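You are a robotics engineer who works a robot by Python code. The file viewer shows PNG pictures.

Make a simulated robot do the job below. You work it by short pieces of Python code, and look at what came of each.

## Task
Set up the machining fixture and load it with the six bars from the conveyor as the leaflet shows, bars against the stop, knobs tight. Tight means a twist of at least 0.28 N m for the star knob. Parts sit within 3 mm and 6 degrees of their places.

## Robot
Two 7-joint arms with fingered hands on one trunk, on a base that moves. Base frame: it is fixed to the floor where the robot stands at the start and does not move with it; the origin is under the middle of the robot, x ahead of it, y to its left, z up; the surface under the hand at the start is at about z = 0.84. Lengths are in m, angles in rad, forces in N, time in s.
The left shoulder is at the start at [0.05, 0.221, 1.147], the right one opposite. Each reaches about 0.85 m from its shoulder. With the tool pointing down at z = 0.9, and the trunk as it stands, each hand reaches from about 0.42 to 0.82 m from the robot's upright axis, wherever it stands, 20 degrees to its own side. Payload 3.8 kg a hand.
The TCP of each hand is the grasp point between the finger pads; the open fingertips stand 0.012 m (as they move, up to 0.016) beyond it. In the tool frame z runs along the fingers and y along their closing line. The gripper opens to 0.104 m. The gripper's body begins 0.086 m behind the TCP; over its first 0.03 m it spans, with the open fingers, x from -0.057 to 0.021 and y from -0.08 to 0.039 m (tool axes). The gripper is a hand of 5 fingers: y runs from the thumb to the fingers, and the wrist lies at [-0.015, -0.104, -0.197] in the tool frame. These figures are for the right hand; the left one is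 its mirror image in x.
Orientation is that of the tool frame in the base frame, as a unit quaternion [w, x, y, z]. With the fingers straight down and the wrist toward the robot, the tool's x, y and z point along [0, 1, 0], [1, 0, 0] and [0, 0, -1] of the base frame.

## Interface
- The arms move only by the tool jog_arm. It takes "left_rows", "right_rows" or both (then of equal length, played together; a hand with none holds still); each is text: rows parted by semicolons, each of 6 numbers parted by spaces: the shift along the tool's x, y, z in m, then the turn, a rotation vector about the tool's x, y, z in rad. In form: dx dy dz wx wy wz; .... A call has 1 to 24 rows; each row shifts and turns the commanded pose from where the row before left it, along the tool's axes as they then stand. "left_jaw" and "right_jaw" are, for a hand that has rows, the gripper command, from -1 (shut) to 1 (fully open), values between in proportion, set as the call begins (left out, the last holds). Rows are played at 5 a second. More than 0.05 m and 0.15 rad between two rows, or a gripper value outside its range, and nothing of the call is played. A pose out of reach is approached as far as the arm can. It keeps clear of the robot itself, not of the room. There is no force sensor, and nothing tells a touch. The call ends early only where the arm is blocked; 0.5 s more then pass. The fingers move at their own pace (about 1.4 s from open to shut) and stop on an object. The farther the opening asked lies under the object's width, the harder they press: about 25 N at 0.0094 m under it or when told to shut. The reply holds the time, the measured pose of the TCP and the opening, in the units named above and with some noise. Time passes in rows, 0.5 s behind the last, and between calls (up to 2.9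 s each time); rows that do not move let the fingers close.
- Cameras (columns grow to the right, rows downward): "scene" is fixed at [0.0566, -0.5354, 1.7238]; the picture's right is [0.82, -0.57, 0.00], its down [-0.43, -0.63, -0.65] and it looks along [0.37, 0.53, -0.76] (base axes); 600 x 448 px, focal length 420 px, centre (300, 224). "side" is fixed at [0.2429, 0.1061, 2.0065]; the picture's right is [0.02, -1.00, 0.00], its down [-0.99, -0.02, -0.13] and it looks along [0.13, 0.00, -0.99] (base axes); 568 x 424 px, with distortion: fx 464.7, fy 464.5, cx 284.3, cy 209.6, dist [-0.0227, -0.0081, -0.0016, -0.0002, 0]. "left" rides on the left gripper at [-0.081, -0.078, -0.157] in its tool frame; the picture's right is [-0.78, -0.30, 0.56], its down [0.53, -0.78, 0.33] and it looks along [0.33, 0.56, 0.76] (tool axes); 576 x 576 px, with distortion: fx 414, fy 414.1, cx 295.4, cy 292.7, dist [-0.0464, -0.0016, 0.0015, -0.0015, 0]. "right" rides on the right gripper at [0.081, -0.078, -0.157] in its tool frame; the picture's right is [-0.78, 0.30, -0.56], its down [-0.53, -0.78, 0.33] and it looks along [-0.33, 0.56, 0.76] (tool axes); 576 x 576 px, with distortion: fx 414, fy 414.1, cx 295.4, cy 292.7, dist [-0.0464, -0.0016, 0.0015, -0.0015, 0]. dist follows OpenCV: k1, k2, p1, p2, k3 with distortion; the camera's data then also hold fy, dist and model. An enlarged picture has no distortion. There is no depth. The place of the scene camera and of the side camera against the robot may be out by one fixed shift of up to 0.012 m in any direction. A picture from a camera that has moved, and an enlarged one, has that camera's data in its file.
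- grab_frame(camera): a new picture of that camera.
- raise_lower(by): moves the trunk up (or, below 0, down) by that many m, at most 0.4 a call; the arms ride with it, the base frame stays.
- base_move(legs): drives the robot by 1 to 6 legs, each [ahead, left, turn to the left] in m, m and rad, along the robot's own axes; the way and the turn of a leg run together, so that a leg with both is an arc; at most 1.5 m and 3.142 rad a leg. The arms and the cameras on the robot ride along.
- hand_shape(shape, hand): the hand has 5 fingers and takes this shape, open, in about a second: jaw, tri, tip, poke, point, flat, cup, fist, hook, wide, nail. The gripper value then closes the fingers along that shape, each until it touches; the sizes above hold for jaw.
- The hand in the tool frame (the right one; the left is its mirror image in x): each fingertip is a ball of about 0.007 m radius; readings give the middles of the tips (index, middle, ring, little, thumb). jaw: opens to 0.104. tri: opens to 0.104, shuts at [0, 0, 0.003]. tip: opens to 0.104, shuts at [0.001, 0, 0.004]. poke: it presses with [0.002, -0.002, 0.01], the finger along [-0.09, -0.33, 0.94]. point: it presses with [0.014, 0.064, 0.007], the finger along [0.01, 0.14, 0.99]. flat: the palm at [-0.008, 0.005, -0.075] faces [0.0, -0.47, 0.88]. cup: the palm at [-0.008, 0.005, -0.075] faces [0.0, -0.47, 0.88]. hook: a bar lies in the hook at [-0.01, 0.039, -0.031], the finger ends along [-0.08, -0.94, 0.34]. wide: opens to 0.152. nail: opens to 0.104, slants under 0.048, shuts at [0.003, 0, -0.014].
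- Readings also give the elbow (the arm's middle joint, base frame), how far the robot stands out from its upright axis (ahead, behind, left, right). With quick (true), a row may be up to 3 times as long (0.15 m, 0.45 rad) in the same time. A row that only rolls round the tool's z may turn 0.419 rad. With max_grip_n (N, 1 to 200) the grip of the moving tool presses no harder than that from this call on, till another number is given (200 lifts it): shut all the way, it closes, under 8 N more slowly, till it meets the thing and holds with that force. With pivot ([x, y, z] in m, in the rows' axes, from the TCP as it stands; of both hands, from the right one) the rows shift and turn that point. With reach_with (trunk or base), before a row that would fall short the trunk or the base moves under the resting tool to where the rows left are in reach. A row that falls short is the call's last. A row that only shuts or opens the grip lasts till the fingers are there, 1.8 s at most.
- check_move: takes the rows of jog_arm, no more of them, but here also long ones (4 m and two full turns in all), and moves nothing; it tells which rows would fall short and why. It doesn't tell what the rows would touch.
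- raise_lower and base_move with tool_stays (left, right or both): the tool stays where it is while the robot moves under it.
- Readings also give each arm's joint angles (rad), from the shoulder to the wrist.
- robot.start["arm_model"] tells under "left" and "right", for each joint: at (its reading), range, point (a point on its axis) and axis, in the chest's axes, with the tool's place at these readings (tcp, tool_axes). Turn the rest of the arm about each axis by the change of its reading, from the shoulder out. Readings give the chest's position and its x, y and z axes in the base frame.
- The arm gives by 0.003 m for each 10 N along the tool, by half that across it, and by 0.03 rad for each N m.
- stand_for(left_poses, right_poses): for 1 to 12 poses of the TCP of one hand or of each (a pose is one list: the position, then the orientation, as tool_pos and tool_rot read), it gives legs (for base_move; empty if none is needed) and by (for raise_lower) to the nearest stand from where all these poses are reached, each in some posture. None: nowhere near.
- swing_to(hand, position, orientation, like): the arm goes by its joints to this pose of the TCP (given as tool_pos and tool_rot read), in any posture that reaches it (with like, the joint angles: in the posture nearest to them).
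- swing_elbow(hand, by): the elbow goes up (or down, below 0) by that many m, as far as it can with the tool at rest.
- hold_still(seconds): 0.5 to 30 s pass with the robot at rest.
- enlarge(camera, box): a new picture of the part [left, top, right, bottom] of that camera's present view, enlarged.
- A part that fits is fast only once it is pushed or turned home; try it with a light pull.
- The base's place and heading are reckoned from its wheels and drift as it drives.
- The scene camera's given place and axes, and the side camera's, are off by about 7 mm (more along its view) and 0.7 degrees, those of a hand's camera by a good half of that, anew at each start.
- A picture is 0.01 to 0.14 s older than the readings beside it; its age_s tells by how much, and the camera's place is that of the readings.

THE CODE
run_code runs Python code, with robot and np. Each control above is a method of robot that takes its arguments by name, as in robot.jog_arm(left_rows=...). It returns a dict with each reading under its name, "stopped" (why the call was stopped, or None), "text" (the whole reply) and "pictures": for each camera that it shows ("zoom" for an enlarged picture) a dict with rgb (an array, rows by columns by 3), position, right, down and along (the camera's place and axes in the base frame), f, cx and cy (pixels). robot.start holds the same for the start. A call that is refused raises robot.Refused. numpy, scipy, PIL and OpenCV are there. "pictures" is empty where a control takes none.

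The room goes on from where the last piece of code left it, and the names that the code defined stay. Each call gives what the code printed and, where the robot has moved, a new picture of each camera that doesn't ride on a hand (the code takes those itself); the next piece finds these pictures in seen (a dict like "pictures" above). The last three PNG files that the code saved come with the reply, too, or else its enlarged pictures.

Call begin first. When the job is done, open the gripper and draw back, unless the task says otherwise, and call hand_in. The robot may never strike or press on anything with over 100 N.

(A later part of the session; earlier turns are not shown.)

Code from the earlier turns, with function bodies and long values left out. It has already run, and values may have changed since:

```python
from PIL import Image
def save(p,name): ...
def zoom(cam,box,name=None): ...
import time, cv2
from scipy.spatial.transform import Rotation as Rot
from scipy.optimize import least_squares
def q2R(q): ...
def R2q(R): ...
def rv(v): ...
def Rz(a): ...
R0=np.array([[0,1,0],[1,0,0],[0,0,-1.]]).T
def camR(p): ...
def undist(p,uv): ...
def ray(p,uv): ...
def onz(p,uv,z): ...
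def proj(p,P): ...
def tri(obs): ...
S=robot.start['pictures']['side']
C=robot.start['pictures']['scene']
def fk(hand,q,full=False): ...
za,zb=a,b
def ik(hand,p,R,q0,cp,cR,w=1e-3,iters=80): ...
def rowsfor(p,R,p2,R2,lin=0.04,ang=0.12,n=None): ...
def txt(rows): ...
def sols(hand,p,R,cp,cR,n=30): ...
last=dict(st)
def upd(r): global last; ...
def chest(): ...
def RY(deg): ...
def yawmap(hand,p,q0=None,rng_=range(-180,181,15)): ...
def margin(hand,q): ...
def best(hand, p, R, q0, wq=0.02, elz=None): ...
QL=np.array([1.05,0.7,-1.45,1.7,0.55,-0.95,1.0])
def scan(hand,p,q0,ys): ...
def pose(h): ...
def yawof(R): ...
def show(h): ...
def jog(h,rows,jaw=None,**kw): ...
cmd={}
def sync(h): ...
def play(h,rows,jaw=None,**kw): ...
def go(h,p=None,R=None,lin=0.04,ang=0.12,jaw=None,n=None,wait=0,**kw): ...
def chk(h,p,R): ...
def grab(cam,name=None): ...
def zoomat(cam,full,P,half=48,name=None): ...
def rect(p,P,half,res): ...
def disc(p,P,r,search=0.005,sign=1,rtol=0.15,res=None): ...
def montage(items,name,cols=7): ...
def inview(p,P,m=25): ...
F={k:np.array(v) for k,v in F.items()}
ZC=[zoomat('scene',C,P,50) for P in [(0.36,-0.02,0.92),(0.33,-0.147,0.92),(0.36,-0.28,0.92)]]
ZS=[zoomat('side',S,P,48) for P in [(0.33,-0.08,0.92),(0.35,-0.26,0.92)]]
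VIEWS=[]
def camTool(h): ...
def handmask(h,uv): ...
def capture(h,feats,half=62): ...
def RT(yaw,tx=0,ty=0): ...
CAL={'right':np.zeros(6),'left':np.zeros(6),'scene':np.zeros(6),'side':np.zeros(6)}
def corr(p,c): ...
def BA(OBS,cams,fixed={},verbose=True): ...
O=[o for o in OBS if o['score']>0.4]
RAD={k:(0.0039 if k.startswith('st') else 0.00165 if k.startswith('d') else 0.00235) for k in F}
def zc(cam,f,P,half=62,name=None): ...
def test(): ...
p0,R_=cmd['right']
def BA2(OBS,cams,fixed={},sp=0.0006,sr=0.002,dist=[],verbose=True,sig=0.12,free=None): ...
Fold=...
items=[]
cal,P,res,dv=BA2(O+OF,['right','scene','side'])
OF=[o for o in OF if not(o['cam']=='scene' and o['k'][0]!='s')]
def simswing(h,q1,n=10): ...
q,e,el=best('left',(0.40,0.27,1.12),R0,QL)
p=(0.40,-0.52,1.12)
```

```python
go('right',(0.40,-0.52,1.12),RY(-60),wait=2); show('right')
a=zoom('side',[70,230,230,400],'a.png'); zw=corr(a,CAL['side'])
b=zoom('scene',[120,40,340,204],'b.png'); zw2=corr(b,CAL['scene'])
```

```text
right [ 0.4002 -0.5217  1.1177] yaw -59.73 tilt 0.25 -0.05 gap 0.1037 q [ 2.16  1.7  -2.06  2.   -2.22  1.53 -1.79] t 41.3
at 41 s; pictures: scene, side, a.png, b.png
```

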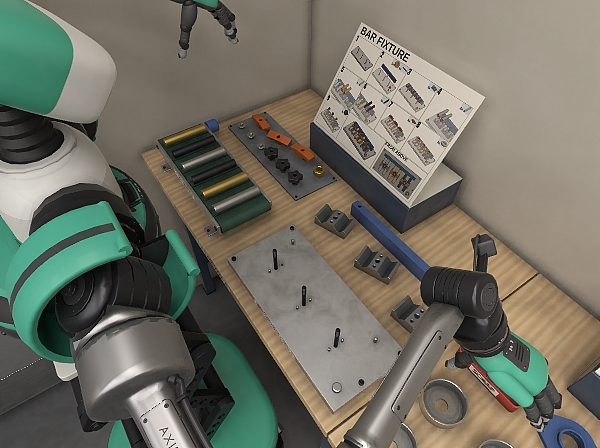

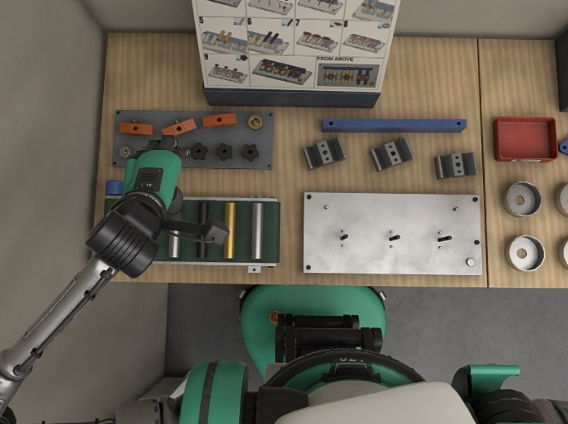

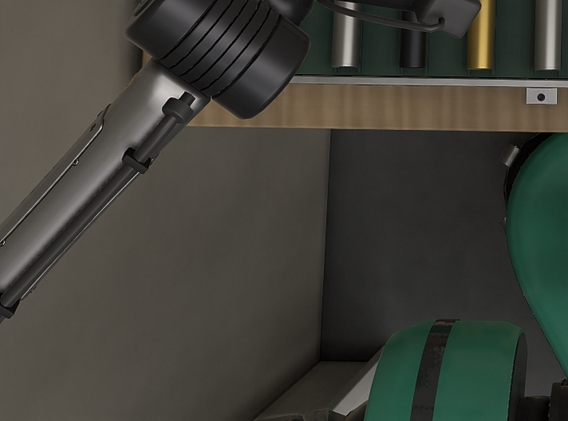

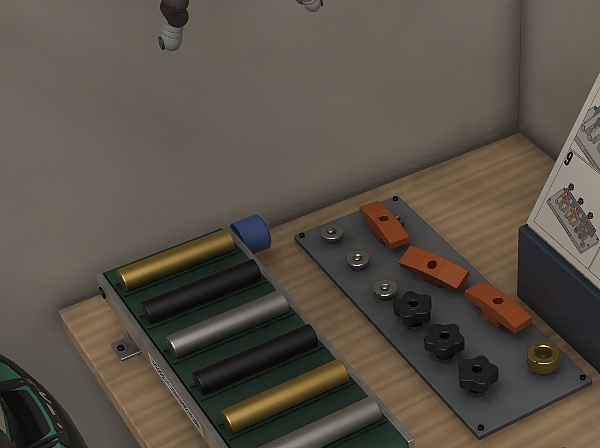

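```python
print(onz(zw,[(331,135),(327,240),(321,360),(375,362)],0.0))
print('table corners',onz(zw2,[(521,133),(59,310)],0.84))
Sc=corr(S,CAL['side']); Cc=corr(C,CAL['scene'])
PS={}
PS['railL']=zoomat('side',Sc,(0.575,-0.01,0.87),48); PS['railR']=zoomat('side',Sc,(0.55,-0.29,0.87),48); PS['blk2']=zoomat('side',Sc,(0.55,-0.16,0.87),48)
PC={}
PC['railL']=zoomat('scene',Cc,(0.575,-0.01,0.87),50); PC['railR']=zoomat('scene',Cc,(0.55,-0.29,0.87),50); PC['blk2']=zoomat('scene',Cc,(0.55,-0.16,0.87),50)
def hcat(ims,name):
    ims=[np.asarray(i['rgb'] if isinstance(i,dict) else i).astype(np.uint8) for i in ims]; H=max(i.shape[0] for i in ims)
    Image.fromarray(np.concatenate([np.pad(i,((0,H-i.shape[0]),(0,0),(0,0))) for i in ims],1)).save(name)
hcat([PS['railL'],PS['railR']],'a.png'); hcat([PC['railL'],PC['blk2']],'b.png')
```

```text
[[ 0.1817  0.5997  0.    ]
 [ 0.0034  0.5979  0.    ]
 [-0.1953  0.5984  0.    ]
 [-0.1973  0.5066  0.    ]]
table corners [[0.8815 0.5989 0.84  ]
 [0.2173 0.5974 0.84  ]]
at 41 s; pictures: a.png, b.png
```

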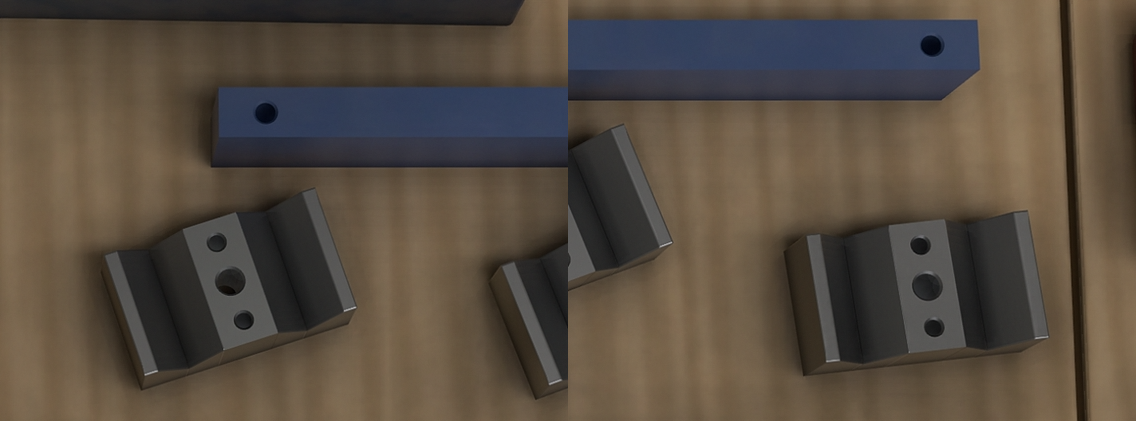

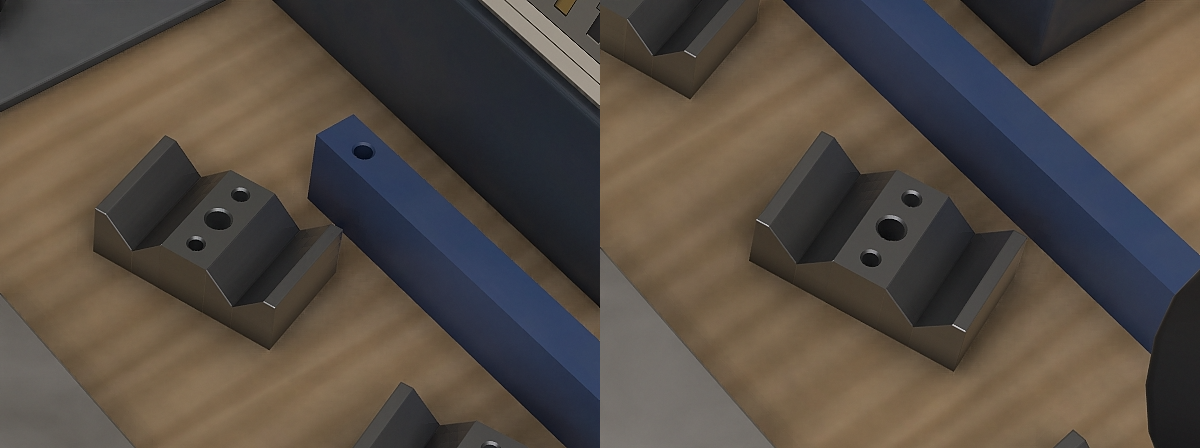

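```python
def cS(k): return corr(PS[k],CAL['side'])
def cC(k): return corr(PC[k],CAL['scene'])
def pt(n,*obs):
    X,e=tri(obs); print(n,X,np.round(np.array(e)*1e3,2)); return X
a,b=cS('railL'),cC('railL')
F['railhL']=pt('rail hole',(a,(266,113)),(b,(363,151)))
pt('rail top far',(a,(218,87)),(b,(353,115))); pt('rail top near',(a,(217,137)),(b,(317,134))); pt('rail bottom near',(a,(211,166)),(b,(308,201)))
F['b1c']=pt('b1c',(a,(230,281)),(b,(218,219))); F['b1f']=pt('b1f',(a,(217,242)),(b,(240,195))); F['b1n']=pt('b1n',(a,(244,320)),(b,(196,243)))
pt('b1 top NL',(a,(146,374)),(b,(96,209))); pt('b1 bot NL',(a,(143,389)),(b,(94,250))); pt('b1 top NR',(a,(356,307)),(b,(275,307))); pt('b1 bot NR',(a,(351,323)),(b,(269,349))); pt('b1 top FR',(a,(315,188)),(b,(343,229))); pt('b1 top FL',(a,(105,254)),(b,(166,135)))
pt('b1 V L',(a,(190,367)),(b,(133,250))); pt('b1 V R',(a,(306,331)),(b,(233,306))); pt('b1 mid L',(a,(226,349)),(b,(164,245))); pt('b1 mid R',(a,(277,333)),(b,(207,269)))
a=cS('railR'); z=F['railhL'][2]; F['railhR']=onz(a,(932-568,46),z); print(F['railhR'],onz(a,[(977-568,20),(980-568,69)],z))
z=F['b1c'][2]
for k,uv in [('b3c',(927,286)),('b3f',(920,245)),('b3n',(934,327))]: F[k]=onz(a,(uv[0]-568,uv[1]),z); print(k,F[k])
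b=cC('blk2')
for k,uv in [('b2c',(891,228)),('b2f',(912,199)),('b2n',(871,258))]: F[k]=onz(b,(uv[0]-600,uv[1]),z); print(k,F[k])
print('plate corner',tri([(corr(za,CAL['side']),(152,32)),(corr(zb,CAL['scene']),(380,39))]),tri([(corr(za,CAL['side']),(148,387)),(corr(zb,CAL['scene']),(97,186))]))
```

```text
rail hole [ 0.6139 -0.0017  0.8872] [0.8 0.8]
rail top far [0.6252 0.0188 0.8862] [0.65 0.65]
rail top near [0.6036 0.0189 0.8861] [1.15 1.15]
rail bottom near [0.6041 0.0181 0.8411] [0.4 0.4]
b1c [0.5437 0.0122 0.8726] [0.57 0.57]
b1f [0.5607 0.0179 0.8729] [0.48 0.48]
b1n [0.5267 0.0062 0.8731] [0.64 0.64]
b1 top NL [0.5023 0.048  0.8724] [0.35 0.35]
b1 bot NL [0.502  0.0476 0.8444] [0.34 0.34]
b1 top NR [ 0.5334 -0.0419  0.8722] [0.7 0.7]
b1 bot NR [ 0.5326 -0.0432  0.8448] [0.12 0.12]
b1 top FR [ 0.5855 -0.0243  0.8734] [0.91 0.91]
b1 top FL [0.5545 0.0659 0.8737] [0.62 0.62]
b1 V L [0.509  0.0282 0.8587] [0.49 0.49]
b1 V R [ 0.5264 -0.0223  0.8576] [0.99 0.99]
b1 mid L [0.5143 0.0137 0.8725] [0.9 0.9]
b1 mid R [ 0.5216 -0.0081  0.8724] [0.93 0.93]
[ 0.6182 -0.3212  0.8872] [[ 0.63   -0.3408  0.8872]
 [ 0.6084 -0.3413  0.8872]]
b3c [ 0.5171 -0.3209  0.8726]
b3f [ 0.535  -0.3186  0.8726]
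b3n [ 0.4994 -0.3233  0.8726]
b2c [ 0.5437 -0.1594  0.8726]
b2f [ 0.5607 -0.1531  0.8726]
b2n [ 0.5271 -0.1661  0.8726]
plate corner (array([0.4428, 0.0622, 0.8638]), [0.0009434944218549792, 0.0009434944218550317]) (array([0.2442, 0.0627, 0.8622]), [0.00031860952184112774, 0.00031860952184113776])
at 41 s; pictures: none, as the robot has not moved
```

```python
def swing(h,p,R,like):
    r=upd(robot.swing_to(hand=h,position=[float(x) for x in p],orientation=R2q(R),like=[float(x) for x in like])); cmd[h]=(np.array(p,float),R.copy()); show(h); return r
q,e,el=best('left',(0.42,0.18,1.12),RY(-20),QL); print(q,e,el); simswing('left',q,6)
r=swing('left',(0.42,0.18,1.12),RY(-20),q); print(r['text'])
f=grab('left','a.png')
```

```text
[ 1.3225  1.2608 -1.2342  2.2891  1.1499 -1.1814  0.7244] 6.157612079018814e-05 [0.1298 0.4909 1.2803]
  tcp [0.376 0.278 1.282] wrist [0.272 0.292 1.48 ] elbow [0.02  0.493 1.412] cam [0.298 0.196 1.439]
  tcp [0.386 0.302 1.25 ] wrist [0.28  0.325 1.445] elbow [0.017 0.507 1.37 ] cam [0.311 0.228 1.411]
  tcp [0.398 0.297 1.212] wrist [0.293 0.332 1.407] elbow [0.029 0.513 1.331] cam [0.321 0.233 1.377]
  tcp [0.409 0.269 1.177] wrist [0.309 0.315 1.371] elbow [0.055 0.512 1.3  ] cam [0.328 0.213 1.343]
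  tcp [0.418 0.225 1.146] wrist [0.322 0.277 1.341] elbow [0.091 0.504 1.282] cam [0.328 0.175 1.31 ]
  tcp [0.42 0.18 1.12] wrist [0.327 0.23  1.317] elbow [0.13  0.491 1.28 ] cam [0.319 0.131 1.277]
left [0.4204 0.1791 1.1191] yaw -19.95 tilt 0.41 0.01 gap 0.1037 q [ 1.24  1.25 -1.17  2.29  1.13 -1.2   0.72] t 44.0
clock: 44.0
left_tool_pos: [0.4204, 0.1791, 1.1191]
left_tool_rot: [-0.003, 0.819, 0.574, 0.002]
left_finger_gap: 0.1037
left_shape: jaw
left_fingertips: [[-0.0065, 0.0573, 0.0034], [0.0111, 0.0589, 0.0043], [0.0282, 0.0604, 0.0003], [0.0426, 0.0567, -0.0193], [-0.0012, -0.0595, 0.0018]]
left_joint angles: [1.244, 1.25, -1.166, 2.29, 1.126, -1.199, 0.721]
left_elbow: [0.1261, 0.4893, 1.2775]
right_tool_pos: [0.3982, -0.5217, 1.1191]
right_tool_rot: [-0.001, 0.965, 0.261, 0.0]
right_finger_gap: 0.1037
right_shape: jaw
right_fingertips: [[0.0057, 0.0585, 0.0029], [-0.0109, 0.059, 0.0043], [-0.0284, 0.0589, 0.0001], [-0.0429, 0.057, -0.0191], [-0.0002, -0.0594, 0.0014]]
right_joint angles: [2.152, 1.696, -2.059, 2.0, -2.231, 1.518, -1.791]
right_elbow: [0.0155, -0.5109, 1.29]
trunk travel left (down, up): [-0.375, 0.081]
robot x, y, heading: [-0.002, -0.0019, -0.0]
stands out: [0.498, 0.316, 0.56, 0.603]
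chest position: [-0.0232, 0.0003, 1.3057]
chest axes: [[0.9998, 0.0, -0.0188], [0.0, 1.0, 0.0001], [0.0188, -0.0001, 0.9998]]
at 44 s; pictures: scene, side, a.png
```

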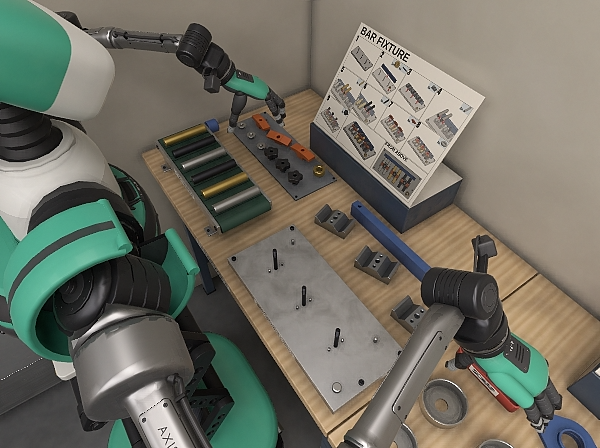

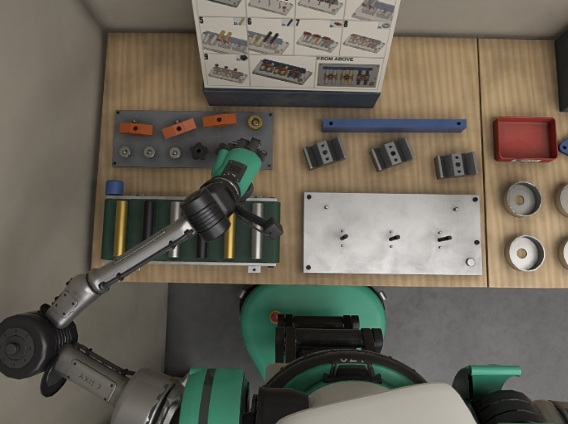

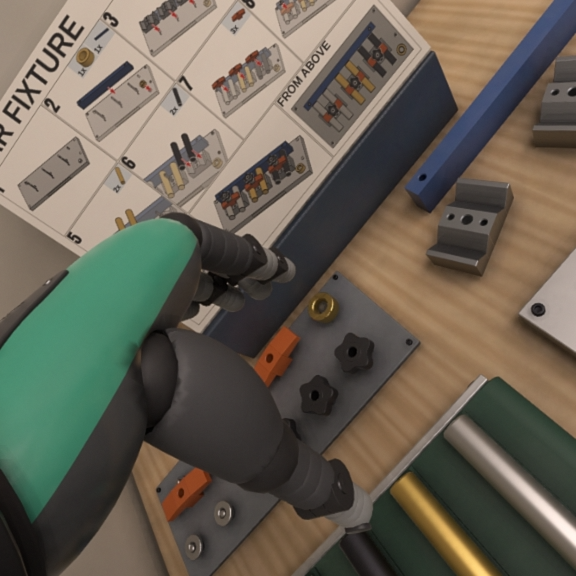

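```python
FIX=['st1','st2','st3','d1f','d1n','d2f','d2n','d3f','d3n','rL','rR']
CF=FIX+['railhL','railhR','b1f','b1n','b2f','b2n','b3f','b3n']
t=time.time(); nv=len(VIEWS)
for p,R in [((0.40,0.0,1.05),RT(-60,0,0)),((0.38,-0.08,1.04),RT(-110,0,0)),((0.38,-0.05,1.05),RT(-160,0,0)),((0.40,-0.08,1.05),RT(-70,15,15))]:
    c=chk('left',p,R); print(c)
    if c.startswith('every'):
        go('left',p,R,wait=6); show('left'); V=capture('left',{k:F[k] for k in CF}); print([z[1] for z in V['Z']],time.time()-t)
hcat([cv2.resize(np.asarray(V['f']['rgb']).astype(np.uint8),(288,288)) for V in VIEWS[nv:]],'a.png')
```

```text
every row is in reach
left [0.399  0.0003 1.0503] yaw -60.09 tilt 0.22 0.06 gap 0.1037 q [ 1.21  0.76 -1.34  2.06  1.16 -1.04  0.25] t 46.4
[['st1', 'd1f', 'd1n'], ['st2', 'd2f', 'd2n'], ['st3', 'd3f', 'd3n'], ['rL'], ['rR', 'b3n'], ['railhR', 'b3f'], ['b1n'], ['b2f', 'b2n']] 11.329920053482056
every row is in reach
left [ 0.3811 -0.0816  1.0394] yaw -110.04 tilt -0.04 -0.23 gap 0.1037 q [ 1.23  0.39 -1.34  1.63  1.69 -1.2  -0.8 ] t 49.3
[['st1', 'd1f', 'd1n'], ['st2', 'd2f', 'd2n'], ['st3', 'd3f', 'd3n'], ['rL']] 18.85472869873047
every row is in reach
left [ 0.38   -0.0491  1.0484] yaw -159.80 tilt -0.06 0.32 gap 0.1037 q [ 1.3   0.18 -1.34  1.28  1.9  -1.74 -1.65] t 52.2
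[['st1', 'd1f', 'd1n'], ['st2', 'd2f', 'd2n'], ['rL'], ['b3n']] 27.471911191940308
every row is in reach
left [ 0.4005 -0.0798  1.0488] yaw -70.08 tilt 15.05 14.93 gap 0.1037 q [ 1.43  0.27 -1.48  1.53  1.55 -1.29  0.06] t 56.3
[['st1', 'd1f', 'd1n'], ['st2', 'd2f', 'd2n'], ['st3', 'd3f', 'd3n'], ['rL'], ['rR'], ['railhR', 'b3f'], ['b3n']] 40.12566637992859
at 56 s; pictures: scene, side, a.png
```

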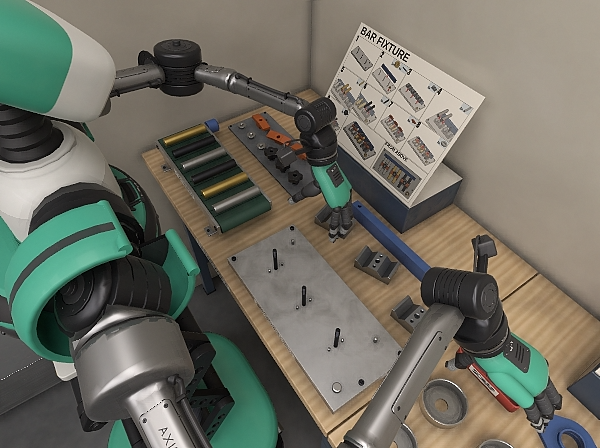

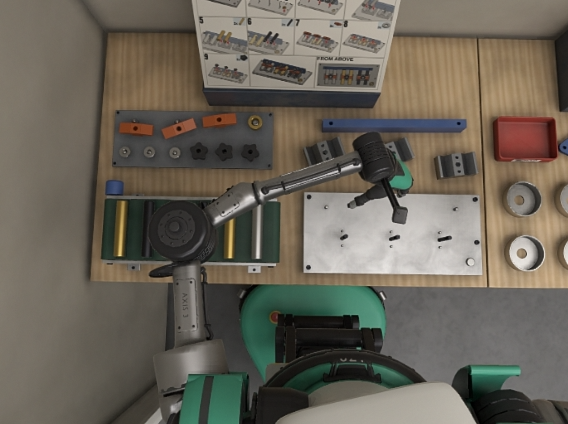

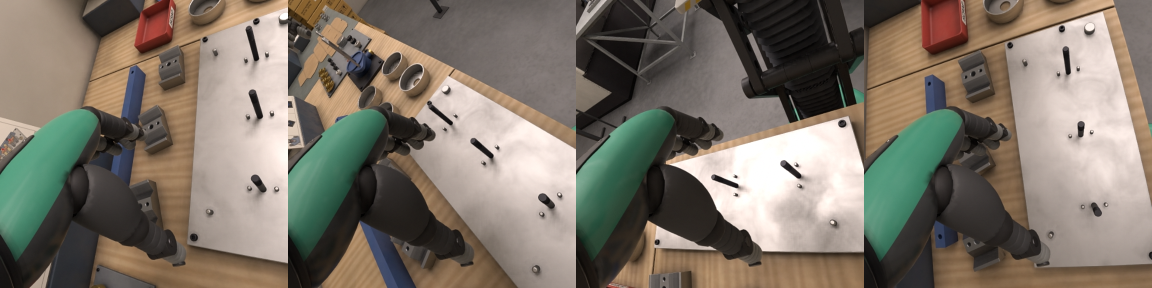

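```python
for k,P in [('tL',(0.57,0.44,0.86)),('tR',(0.57,0.25,0.86)),('pin',(0.29,-0.31,0.87))]:
    PS[k]=zoomat('side',Sc,P,48); PC[k]=zoomat('scene',Cc,P,50)
PS['conv']=zoom('side',[95,170,290,285]); PC['conv']=zoom('scene',[140,110,290,240])
hcat([PS['tL'],PS['tR']],'a.png'); hcat([PC['tL'],PC['tR']],'b.png'); hcat([PS['pin'],PC['pin']],'c.png')
```

```text
at 56 s; pictures: a.png, b.png, c.png
```

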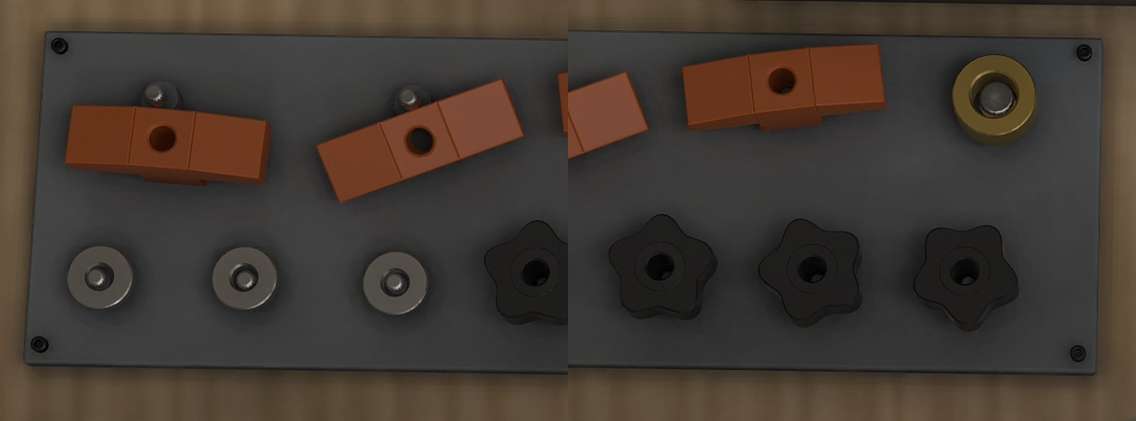

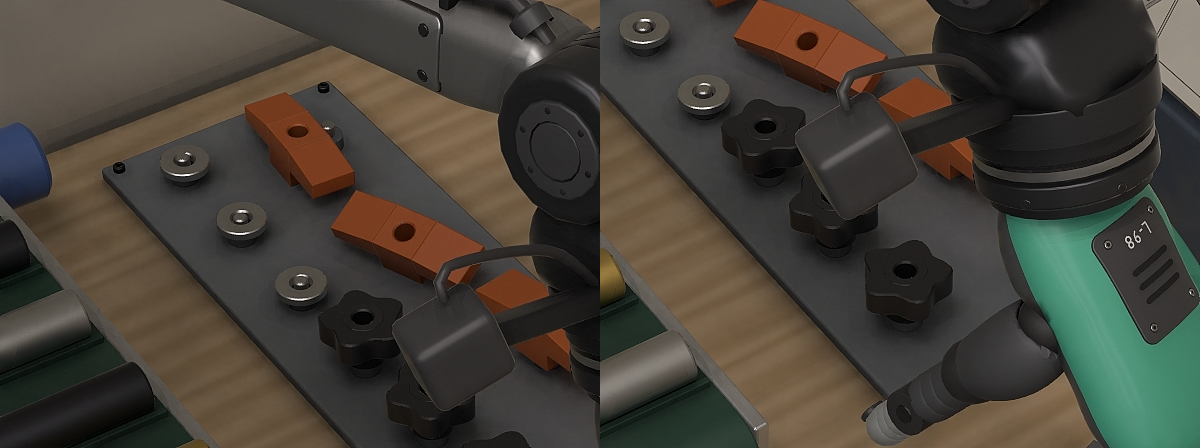

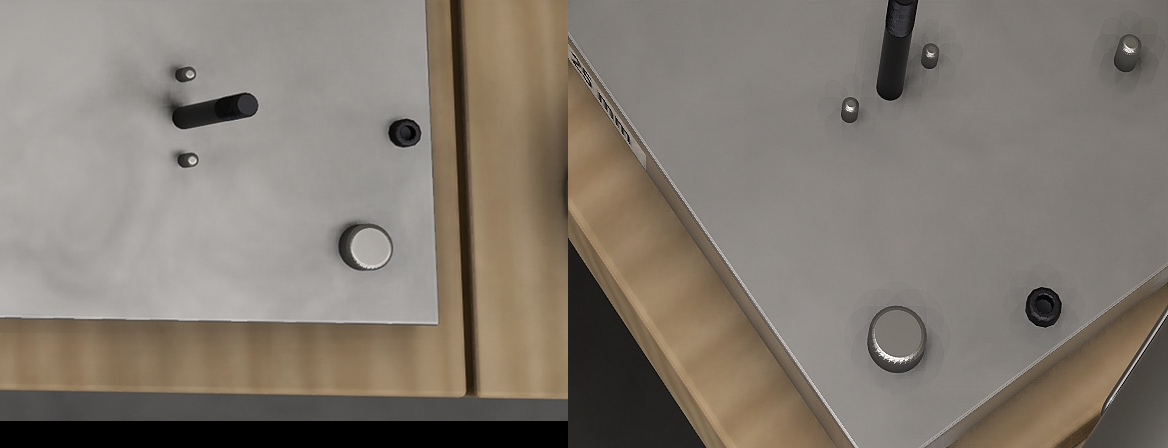

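```python
a,b=cS('tL'),cC('tL')
F['w1']=pt('w1',(a,(100,277)),(b,(185,161))); F['w2']=pt('w2',(a,(245,278)),(b,(241,218))); F['w3']=pt('w3',(a,(395,283)),(b,(301,284)))
F['c1']=pt('c1',(a,(162,138)),(b,(298,131))); F['c2']=pt('c2',(a,(420,140)),(b,(403,232))); F['k1']=pt('k1',(a,(536,272)),(b,(362,317)))
F['tsNL']=pt('tsNL',(a,(39,344)),(b,(119,166))); F['tsFL']=pt('tsFL',(a,(59,45)),(b,(323,85)))
a,b=cS('tR'),cC('tR')
F['k3']=pt('k3',(a,(965-568,271)),(b,(905-600,271))); F['k2']=onz(a,(813-568,269),F['k3'][2]); F['c3']=onz(a,(781-568,81),F['c1'][2]); F['bush']=onz(a,(993-568,95),0.878)
F['tsNR']=onz(a,(1078-568,353),F['tsNL'][2]); F['tsFR']=onz(a,(1084-568,52),F['tsNL'][2])
F['pin']=pt('pin',(cS('pin'),(370,246)),(cC('pin'),(897-568,333)))
for k in ['k2','c3','bush','tsNR','tsFR']: print(k,F[k])
TR=['w1','w2','w3','c1','c2','c3','k1','k2','k3','bush']
nv=len(VIEWS); t=time.time()
for p,R,fs in [((0.40,-0.10,1.05),RT(-10,-10,30),CF),((0.50,0.20,1.05),RT(10,0,15),TR),((0.53,0.34,1.02),RT(-60,0,0),TR)]:
    c=chk('left',p,R); print(c)
    if c.startswith('every'):
        go('left',p,R,wait=6); show('left'); V=capture('left',{k:F[k] for k in fs}); print([z[1] for z in V['Z']],time.time()-t)
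hcat([V['f'] for V in VIEWS[nv:]],'a.png')
```

```text
w1 [0.538  0.5143 0.8681] [0.8 0.8]
w2 [0.5383 0.4525 0.8684] [0.63 0.63]
w3 [0.5379 0.389  0.866 ] [0.72 0.72]
c1 [0.5958 0.4872 0.8808] [0.87 0.87]
c2 [0.5956 0.3775 0.8825] [0.35 0.35]
k1 [0.5376 0.3249 0.8882] [0.48 0.48]
tsNL [0.5103 0.5416 0.8595] [0.68 0.68]
tsFL [0.6429 0.5406 0.8615] [1. 1.]
k3 [0.5383 0.1981 0.8855] [0.58 0.58]
pin [ 0.275  -0.3448  0.8715] [0.12 0.12]
k2 [0.5375 0.2619 0.8855]
c3 [0.6203 0.2787 0.8808]
bush [0.6166 0.1889 0.878 ]
tsNR [0.5095 0.1513 0.8595]
tsFR [0.6426 0.1513 0.8595]
every row is in reach
left [ 0.3991 -0.0989  1.0498] yaw -9.95 tilt -9.83 29.93 gap 0.1037 q [ 1.44  0.3  -1.52  1.63  1.38 -1.3   1.24] t 59.4
[['st2', 'd2f', 'd2n'], ['d3f', 'd3n'], ['rR'], ['b2f', 'b2n'], ['b3f', 'b3n']] 8.787033557891846
every row is in reach
left [0.4999 0.2009 1.0495] yaw 9.90 tilt 0.09 14.93 gap 0.1037 q [ 1.54  0.9  -1.62  1.79  1.16 -1.35  1.1 ] t 62.3
[['k1', 'k2'], ['k3'], ['bush']] 15.30203652381897
every row is in reach
left [0.5306 0.3402 1.0213] yaw -60.09 tilt -0.22 -0.06 gap 0.1037 q [ 1.32  1.11 -1.44  1.3   2.05 -1.05 -1.05] t 65.8
[['w3'], ['c3'], ['k1'], ['k2', 'k3', 'bush']] 23.252150535583496
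at 66 s; pictures: scene, side, a.png
```

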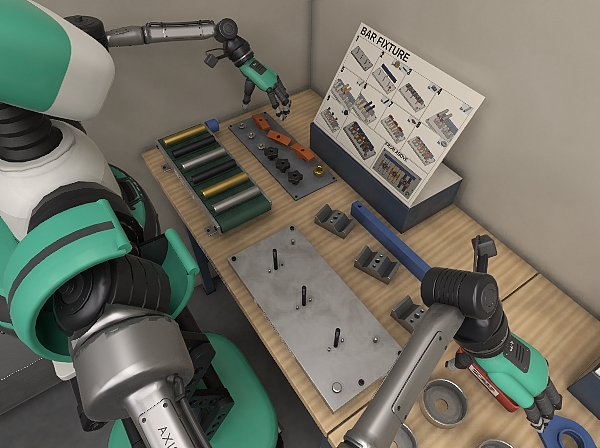

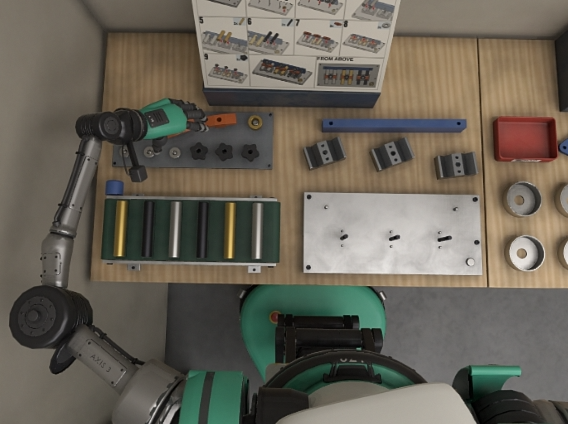

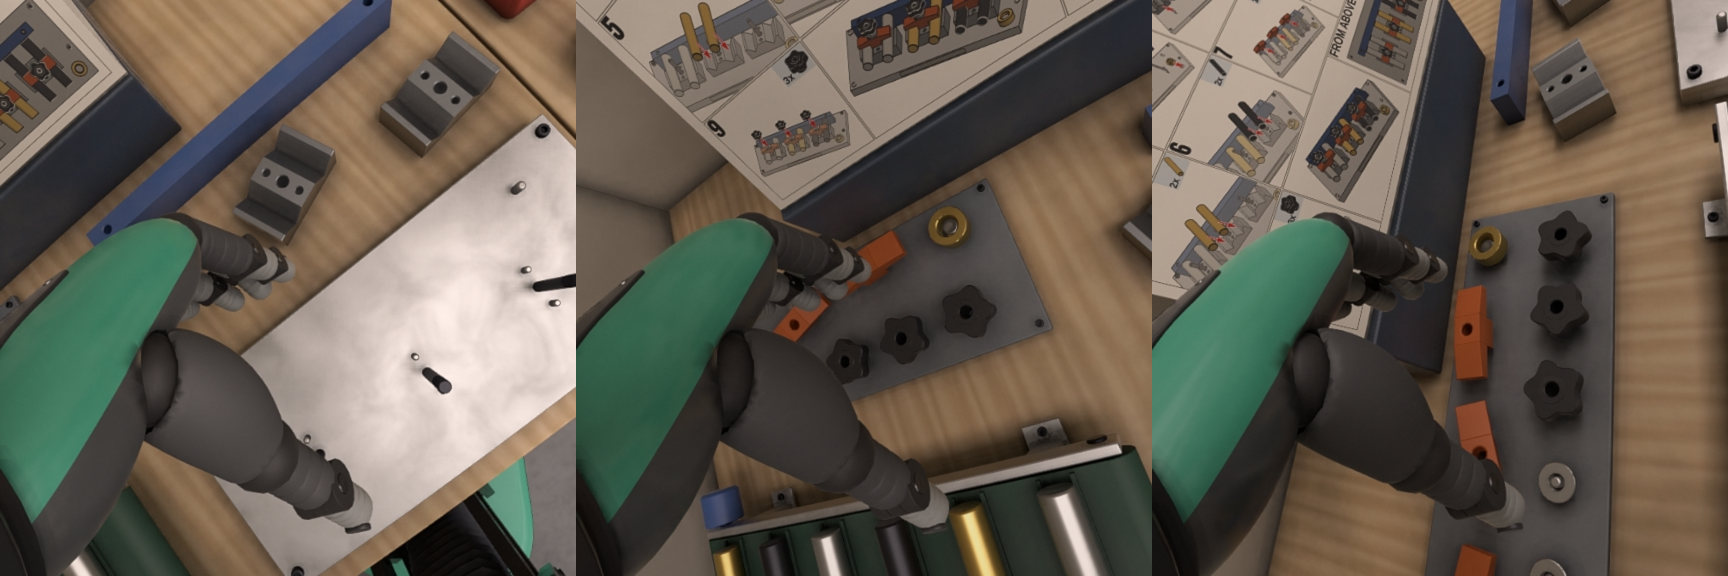

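```python
nv2=len(VIEWS); t=time.time()
for p,R,fs in [((0.52,0.40,1.02),RT(10,0,10),TR),((0.50,0.30,1.03),RT(45,0,0),TR)]:
    c=chk('left',p,R); print(c)
    if c.startswith('every'):
        go('left',p,R,wait=6); show('left'); V=capture('left',{k:F[k] for k in fs}); print([z[1] for z in V['Z']],time.time()-t)
SG={}
for k in F:
    if k.startswith('st'): SG[k]=0
    elif k[0]=='d' or k in('rL','rR'): SG[k]=1
    elif k.startswith('railh'): RAD[k]=0.0046; SG[k]=-1
    elif k[0]=='b' and k!='bush': RAD[k]=0.0036 if k[2]!='c' else 0.0058; SG[k]=-1
    elif k[0]=='w': RAD[k]=0.0135; SG[k]=1
    elif k[0]=='c': RAD[k]=0.006; SG[k]=-1
    elif k[0]=='k': RAD[k]=0.0058; SG[k]=-1
    elif k=='bush': RAD[k]=0.0175; SG[k]=1
    elif k=='pin': RAD[k]=0.0085; SG[k]=1
OL=[]; items=[]
for i,V in enumerate(VIEWS):
    if V['h']!='left': continue
    for zz,ks in V['Z']:
        for k in ks:
            d=disc(zz,F[k],RAD[k],search=0.008,sign=SG[k],rtol=0.12)
            OL.append(dict(v=i,cam='left',k=k,p=zz,uv=d['uv'],score=d['score'])); items.append(('%d %s %.2f %.1f'%(i,k,d['score'],d['r']*1e3),d['thumb']))
montage(items,'a.png',11)
```

```text
every row is in reach
left [0.5204 0.4021 1.0215] yaw 10.09 tilt 0.01 10.01 gap 0.1037 q [ 1.45  1.24 -1.6   1.6   1.21 -1.03  0.65] t 69.3
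[['w1', 'w2', 'c1'], ['w3', 'c2'], ['c3'], ['k1']] 8.653946876525879
every row is in reach
left [0.4993 0.3015 1.0305] yaw 45.08 tilt 0.15 0.06 gap 0.1037 q [ 1.48  1.07 -1.65  1.92  0.81 -1.49  1.72] t 71.8
[['w2', 'w3', 'c1'], ['c2', 'k1'], ['c3'], ['k2']] 17.279452562332153
at 72 s; pictures: scene, side, a.png
```

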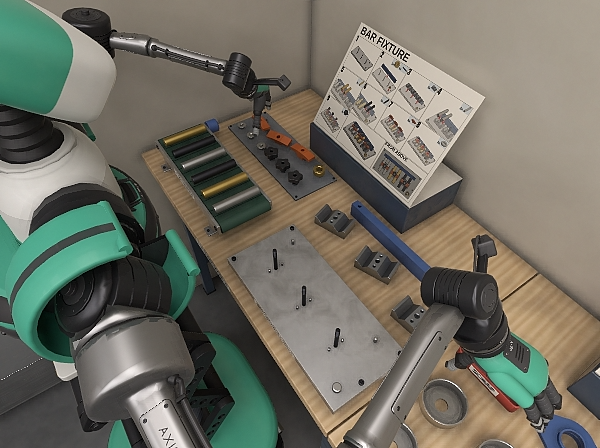

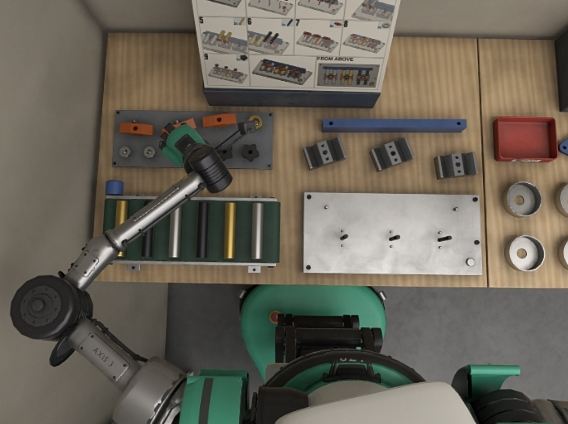

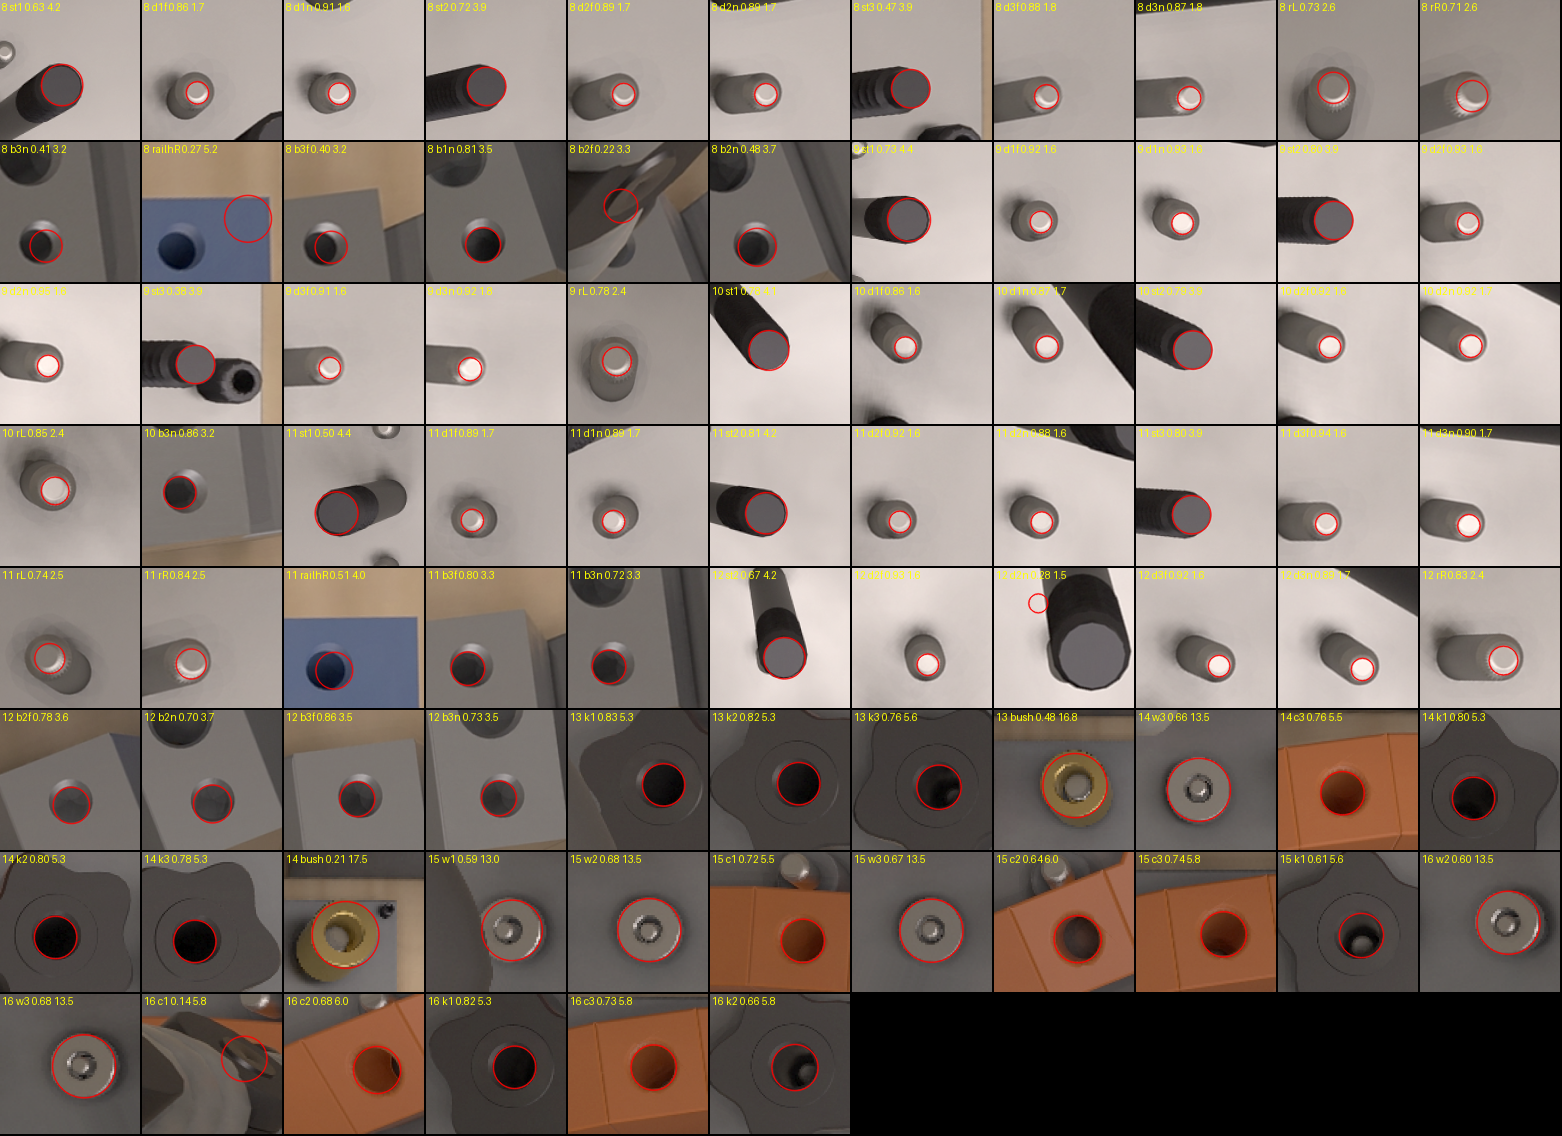

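```python
OL2=[o for o in OL if o['score']>0.45]
for o in OL2:
    if o['k'] not in FIX: o['sig']=0.45
    elif o['k'].startswith('st'): o['sig']=0.2
for o in O:
    if o['k'].startswith('st'): o['sig']=0.2
OX=[]
def add(cam,key,k,uv,sig=0.4): OX.append(dict(v=cam,cam=cam,k=k,p=(PS if cam=='side' else PC)[key],uv=np.array(uv,float),sig=sig))
for k,a,b in [('w1',(100,277),(185,161)),('w2',(245,278),(241,218)),('w3',(395,283),(301,284)),('c1',(162,138),(298,131)),('c2',(420,140),(403,232)),('k1',(536,272),(362,317))]: add('side','tL',k,a); add('scene','tL',k,b)
for k,a,b in [('k3',(397,271),(305,271)),('k2',(245,269),None),('c3',(213,81),None),('bush',(425,95),None)]:
    add('side','tR',k,a)
    if b: add('scene','tR',k,b)
for k,a,b in [('railhL',(266,113),(363,151)),('b1c',(230,281),(218,219)),('b1f',(217,242),(240,195)),('b1n',(244,320),(196,243))]: add('side','railL',k,a); add('scene','railL',k,b)
for k,a in [('railhR',(364,46)),('b3f',(352,245)),('b3n',(366,327))]: add('side','railR',k,a)
for k,b in [('b2f',(312,199)),('b2n',(271,258))]: add('scene','blk2',k,b)
add('side','pin','pin',(370,246)); add('scene','pin','pin',(329,333))
ALL=O+OF+OL2+OX
t=time.time()
cal,P,res,dv=BA2(ALL,['right','left','scene','side'],dist=[('rL','rR',0.32),('d1f','d3f',0.24),('d1n','d3n',0.24),('railhL','railhR',0.32)])
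print(time.time()-t)
for k in P: print(k,P[k])
print(np.array(list(dv.values()))*1e3)
for o,r in zip(ALL,res):
    if np.linalg.norm(r)>0.7: print(o['v'],o['k'],r)
```

```text
rms mm 0.11737237113780861 cost 97.6700093778718 n 269
right [-0.     -0.0014  0.0007  0.0012 -0.0036  0.0052] sd [0.0006 0.0005 0.0009 0.0013 0.0013 0.0015]
left [-0.0004 -0.0001  0.0021  0.0029 -0.0067 -0.0016] sd [0.0007 0.0005 0.0009 0.0014 0.0013 0.0014]
scene [ 0.001   0.0035 -0.0028 -0.012  -0.0035  0.0002] sd [0.0021 0.0026 0.0018 0.0024 0.002  0.0023]
side [-0.0055 -0.0005  0.004  -0.0004  0.0027  0.0028] sd [0.002  0.0026 0.0013 0.0023 0.0018 0.0013]
2.3659722805023193
b1c [0.5433 0.0122 0.8697]
b1f [0.5602 0.0179 0.8697]
b1n [0.5262 0.0063 0.8699]
b2f [ 0.56   -0.1522  0.8694]
b2n [ 0.5261 -0.1653  0.8703]
b3f [ 0.5354 -0.319   0.869 ]
b3n [ 0.4996 -0.3235  0.8694]
bush [0.62   0.1896 0.8651]
c1 [0.597  0.4896 0.8725]
c2 [0.5965 0.379  0.8755]
c3 [0.6196 0.278  0.8813]
d1f [ 0.3459 -0.0316  0.8713]
d1n [ 0.3099 -0.0316  0.8711]
d2f [ 0.3458 -0.1516  0.8714]
d2n [ 0.3097 -0.1516  0.8713]
d3f [ 0.3457 -0.2716  0.8715]
d3n [ 0.3097 -0.2716  0.8713]
k1 [0.538  0.3257 0.8824]
k2 [0.538  0.262  0.8819]
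k3 [0.5381 0.1981 0.8816]
pin [ 0.2749 -0.3439  0.8723]
rL [0.4044 0.0083 0.8777]
rR [ 0.4039 -0.3117  0.8774]
railhL [ 0.6136 -0.0016  0.8836]
railhR [ 0.618  -0.3216  0.8853]
st1 [ 0.3282 -0.0312  0.9388]
st2 [ 0.3281 -0.1514  0.9385]
st3 [ 0.328  -0.2712  0.9387]
w1 [0.5389 0.5164 0.8602]
w2 [0.5391 0.4543 0.8611]
w3 [0.5382 0.3901 0.8599]
[[-0.3624 -0.7327 -0.045   0.8328 -0.8333 -0.1722]
 [ 0.352   0.2657  0.2292  0.3448  0.1897 -1.2536]
 [ 0.2281 -0.1224  0.6887  0.0376 -0.0552 -0.8123]
 [-0.0883  0.1479  0.1014  2.1167  0.0955  0.1201]
 [-0.2872  0.2029  0.0441 -0.8546 -0.0312  0.7919]
 [ 0.1843 -0.147  -0.6025 -0.0471  0.1973  1.1609]
 [-0.1789 -0.3002  0.1679  0.2105  0.1088  0.1155]
 [ 0.1517  0.6539 -0.5675 -2.5422  0.0343  0.4773]
 [ 0.3094 -0.0476  0.2334  1.1465 -0.0163 -1.11  ]
 [ 0.0986  0.325   0.4114 -0.9446 -0.1764  0.4101]
 [-0.0911  0.4049 -0.7354 -0.1282  1.508   1.0649]
 [-0.4278 -0.7985 -0.3176  0.6163 -1.3039 -0.8736]
 [ 0.0789 -0.146   0.2625  1.2375 -0.0253  0.9749]
 [-0.0479  0.6087 -0.1913 -2.6146 -0.2029 -0.1828]
 [ 0.2479 -0.3095  0.0771  0.8581  0.7803 -0.7282]
 [-0.419  -0.0598  0.3251  0.5052 -1.6687  0.71  ]
 [ 0.2431  0.0216 -0.0172 -0.4431  0.5584 -0.3928]]
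at 72 s; pictures: none, as the robot has not moved
```

```python
CAL.update(cal); F.update(P); Sc=corr(S,CAL['side']); Cc=corr(C,CAL['scene'])
import pickle; pickle.dump((CAL,F),open('cal.pkl','wb'))
go('left',(0.42,0.30,1.08),RY(-30),wait=2); show('left')
a=zoom('side',[195,60,400,140]); b=zoom('scene',[295,100,475,245]); hcat([a,b],'a.png'); la,lb=corr(a,CAL['side']),corr(b,CAL['scene'])
a=zoom('scene',[215,250,345,425]); b=zoom('scene',[140,130,240,240]); hcat([a,b],'b.png')
```

```text
left [0.4207 0.3011 1.0798] yaw -30.00 tilt -0.08 -0.31 gap 0.1037 q [ 1.49  1.58 -1.55  2.13  1.5  -0.86  0.05] t 74.5
at 75 s; pictures: scene, side, a.png, b.png
```

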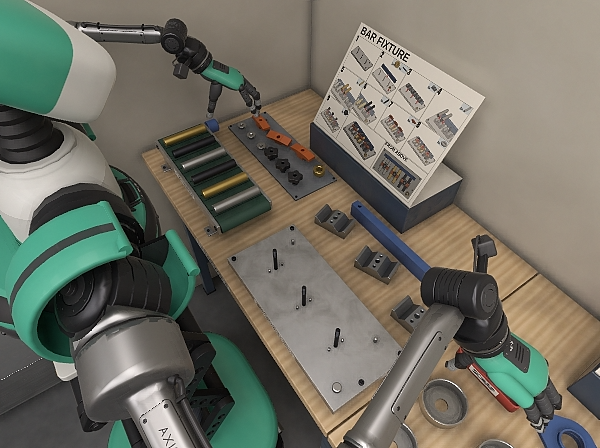

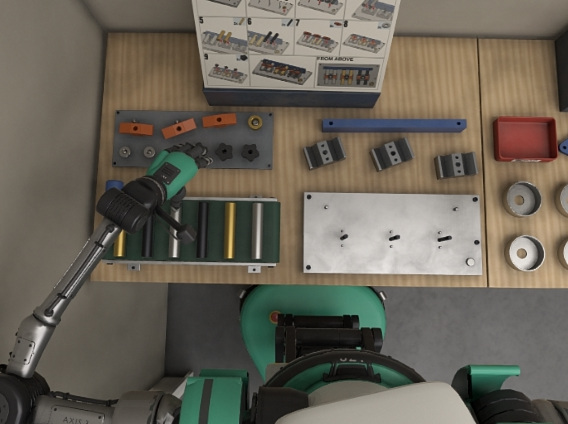

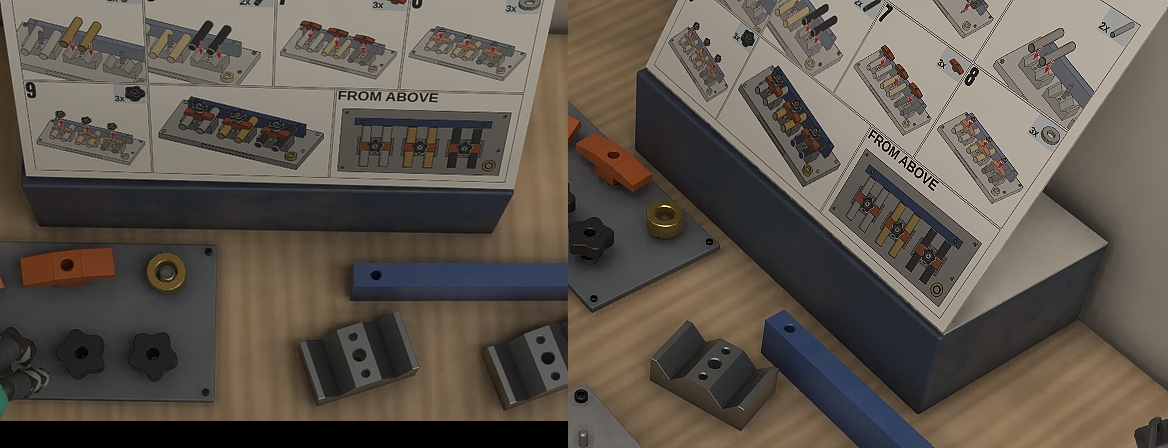

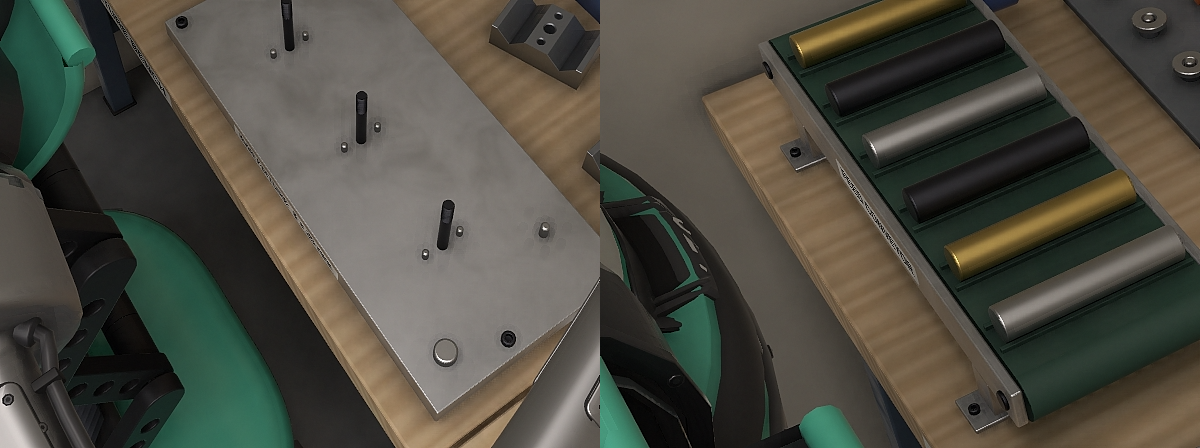

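```python
pt('leaf BR',(la,(513,184)),(lb,(944-568,334))); pt('leaf BL',(la,(27,177)),(lb,(643-568,71))); pt('box bot R',(la,(492,232)),(lb,(921-568,413)))
def rectplane(p,o,u,v,W,H):
    U,V=np.meshgrid(np.linspace(0,1,W),np.linspace(0,1,H)); X=np.asarray(o)+U[...,None]*np.asarray(u)+V[...,None]*np.asarray(v)
    uv=proj(p,X.reshape(-1,3)).astype(np.float32)
    return cv2.remap(np.asarray(p['rgb']).astype(np.uint8),uv[:,0].reshape(H,W),uv[:,1].reshape(H,W),cv2.INTER_CUBIC)
z1=zc('scene',Cc,(0.244,-0.15,0.85),50); z2=zc('scene',Cc,(0.26,0.33,0.86),50); z3=zc('scene',Cc,(0.217,0.1,0.83),50)
ims=[rectplane(z1,(0.243,-0.05,0.875),(0,-0.2,0),(0,0,-0.05),1000,200),rectplane(z2,(0.262,0.45,0.90),(0,-0.25,0),(0,0,-0.07),1000,220),rectplane(z3,(0.216,0.25,0.86),(0,-0.3,0),(0,0,-0.07),1000,220)]
Image.fromarray(np.concatenate(ims,0)).save('a.png')
```

```text
leaf BR [ 0.677  -0.1135  0.9399] [1.51 1.51]
leaf BL [0.6767 0.3068 0.9396] [1.41 1.41]
box bot R [ 0.672  -0.1152  0.8411] [0.64 0.64]
at 75 s; pictures: a.png
```

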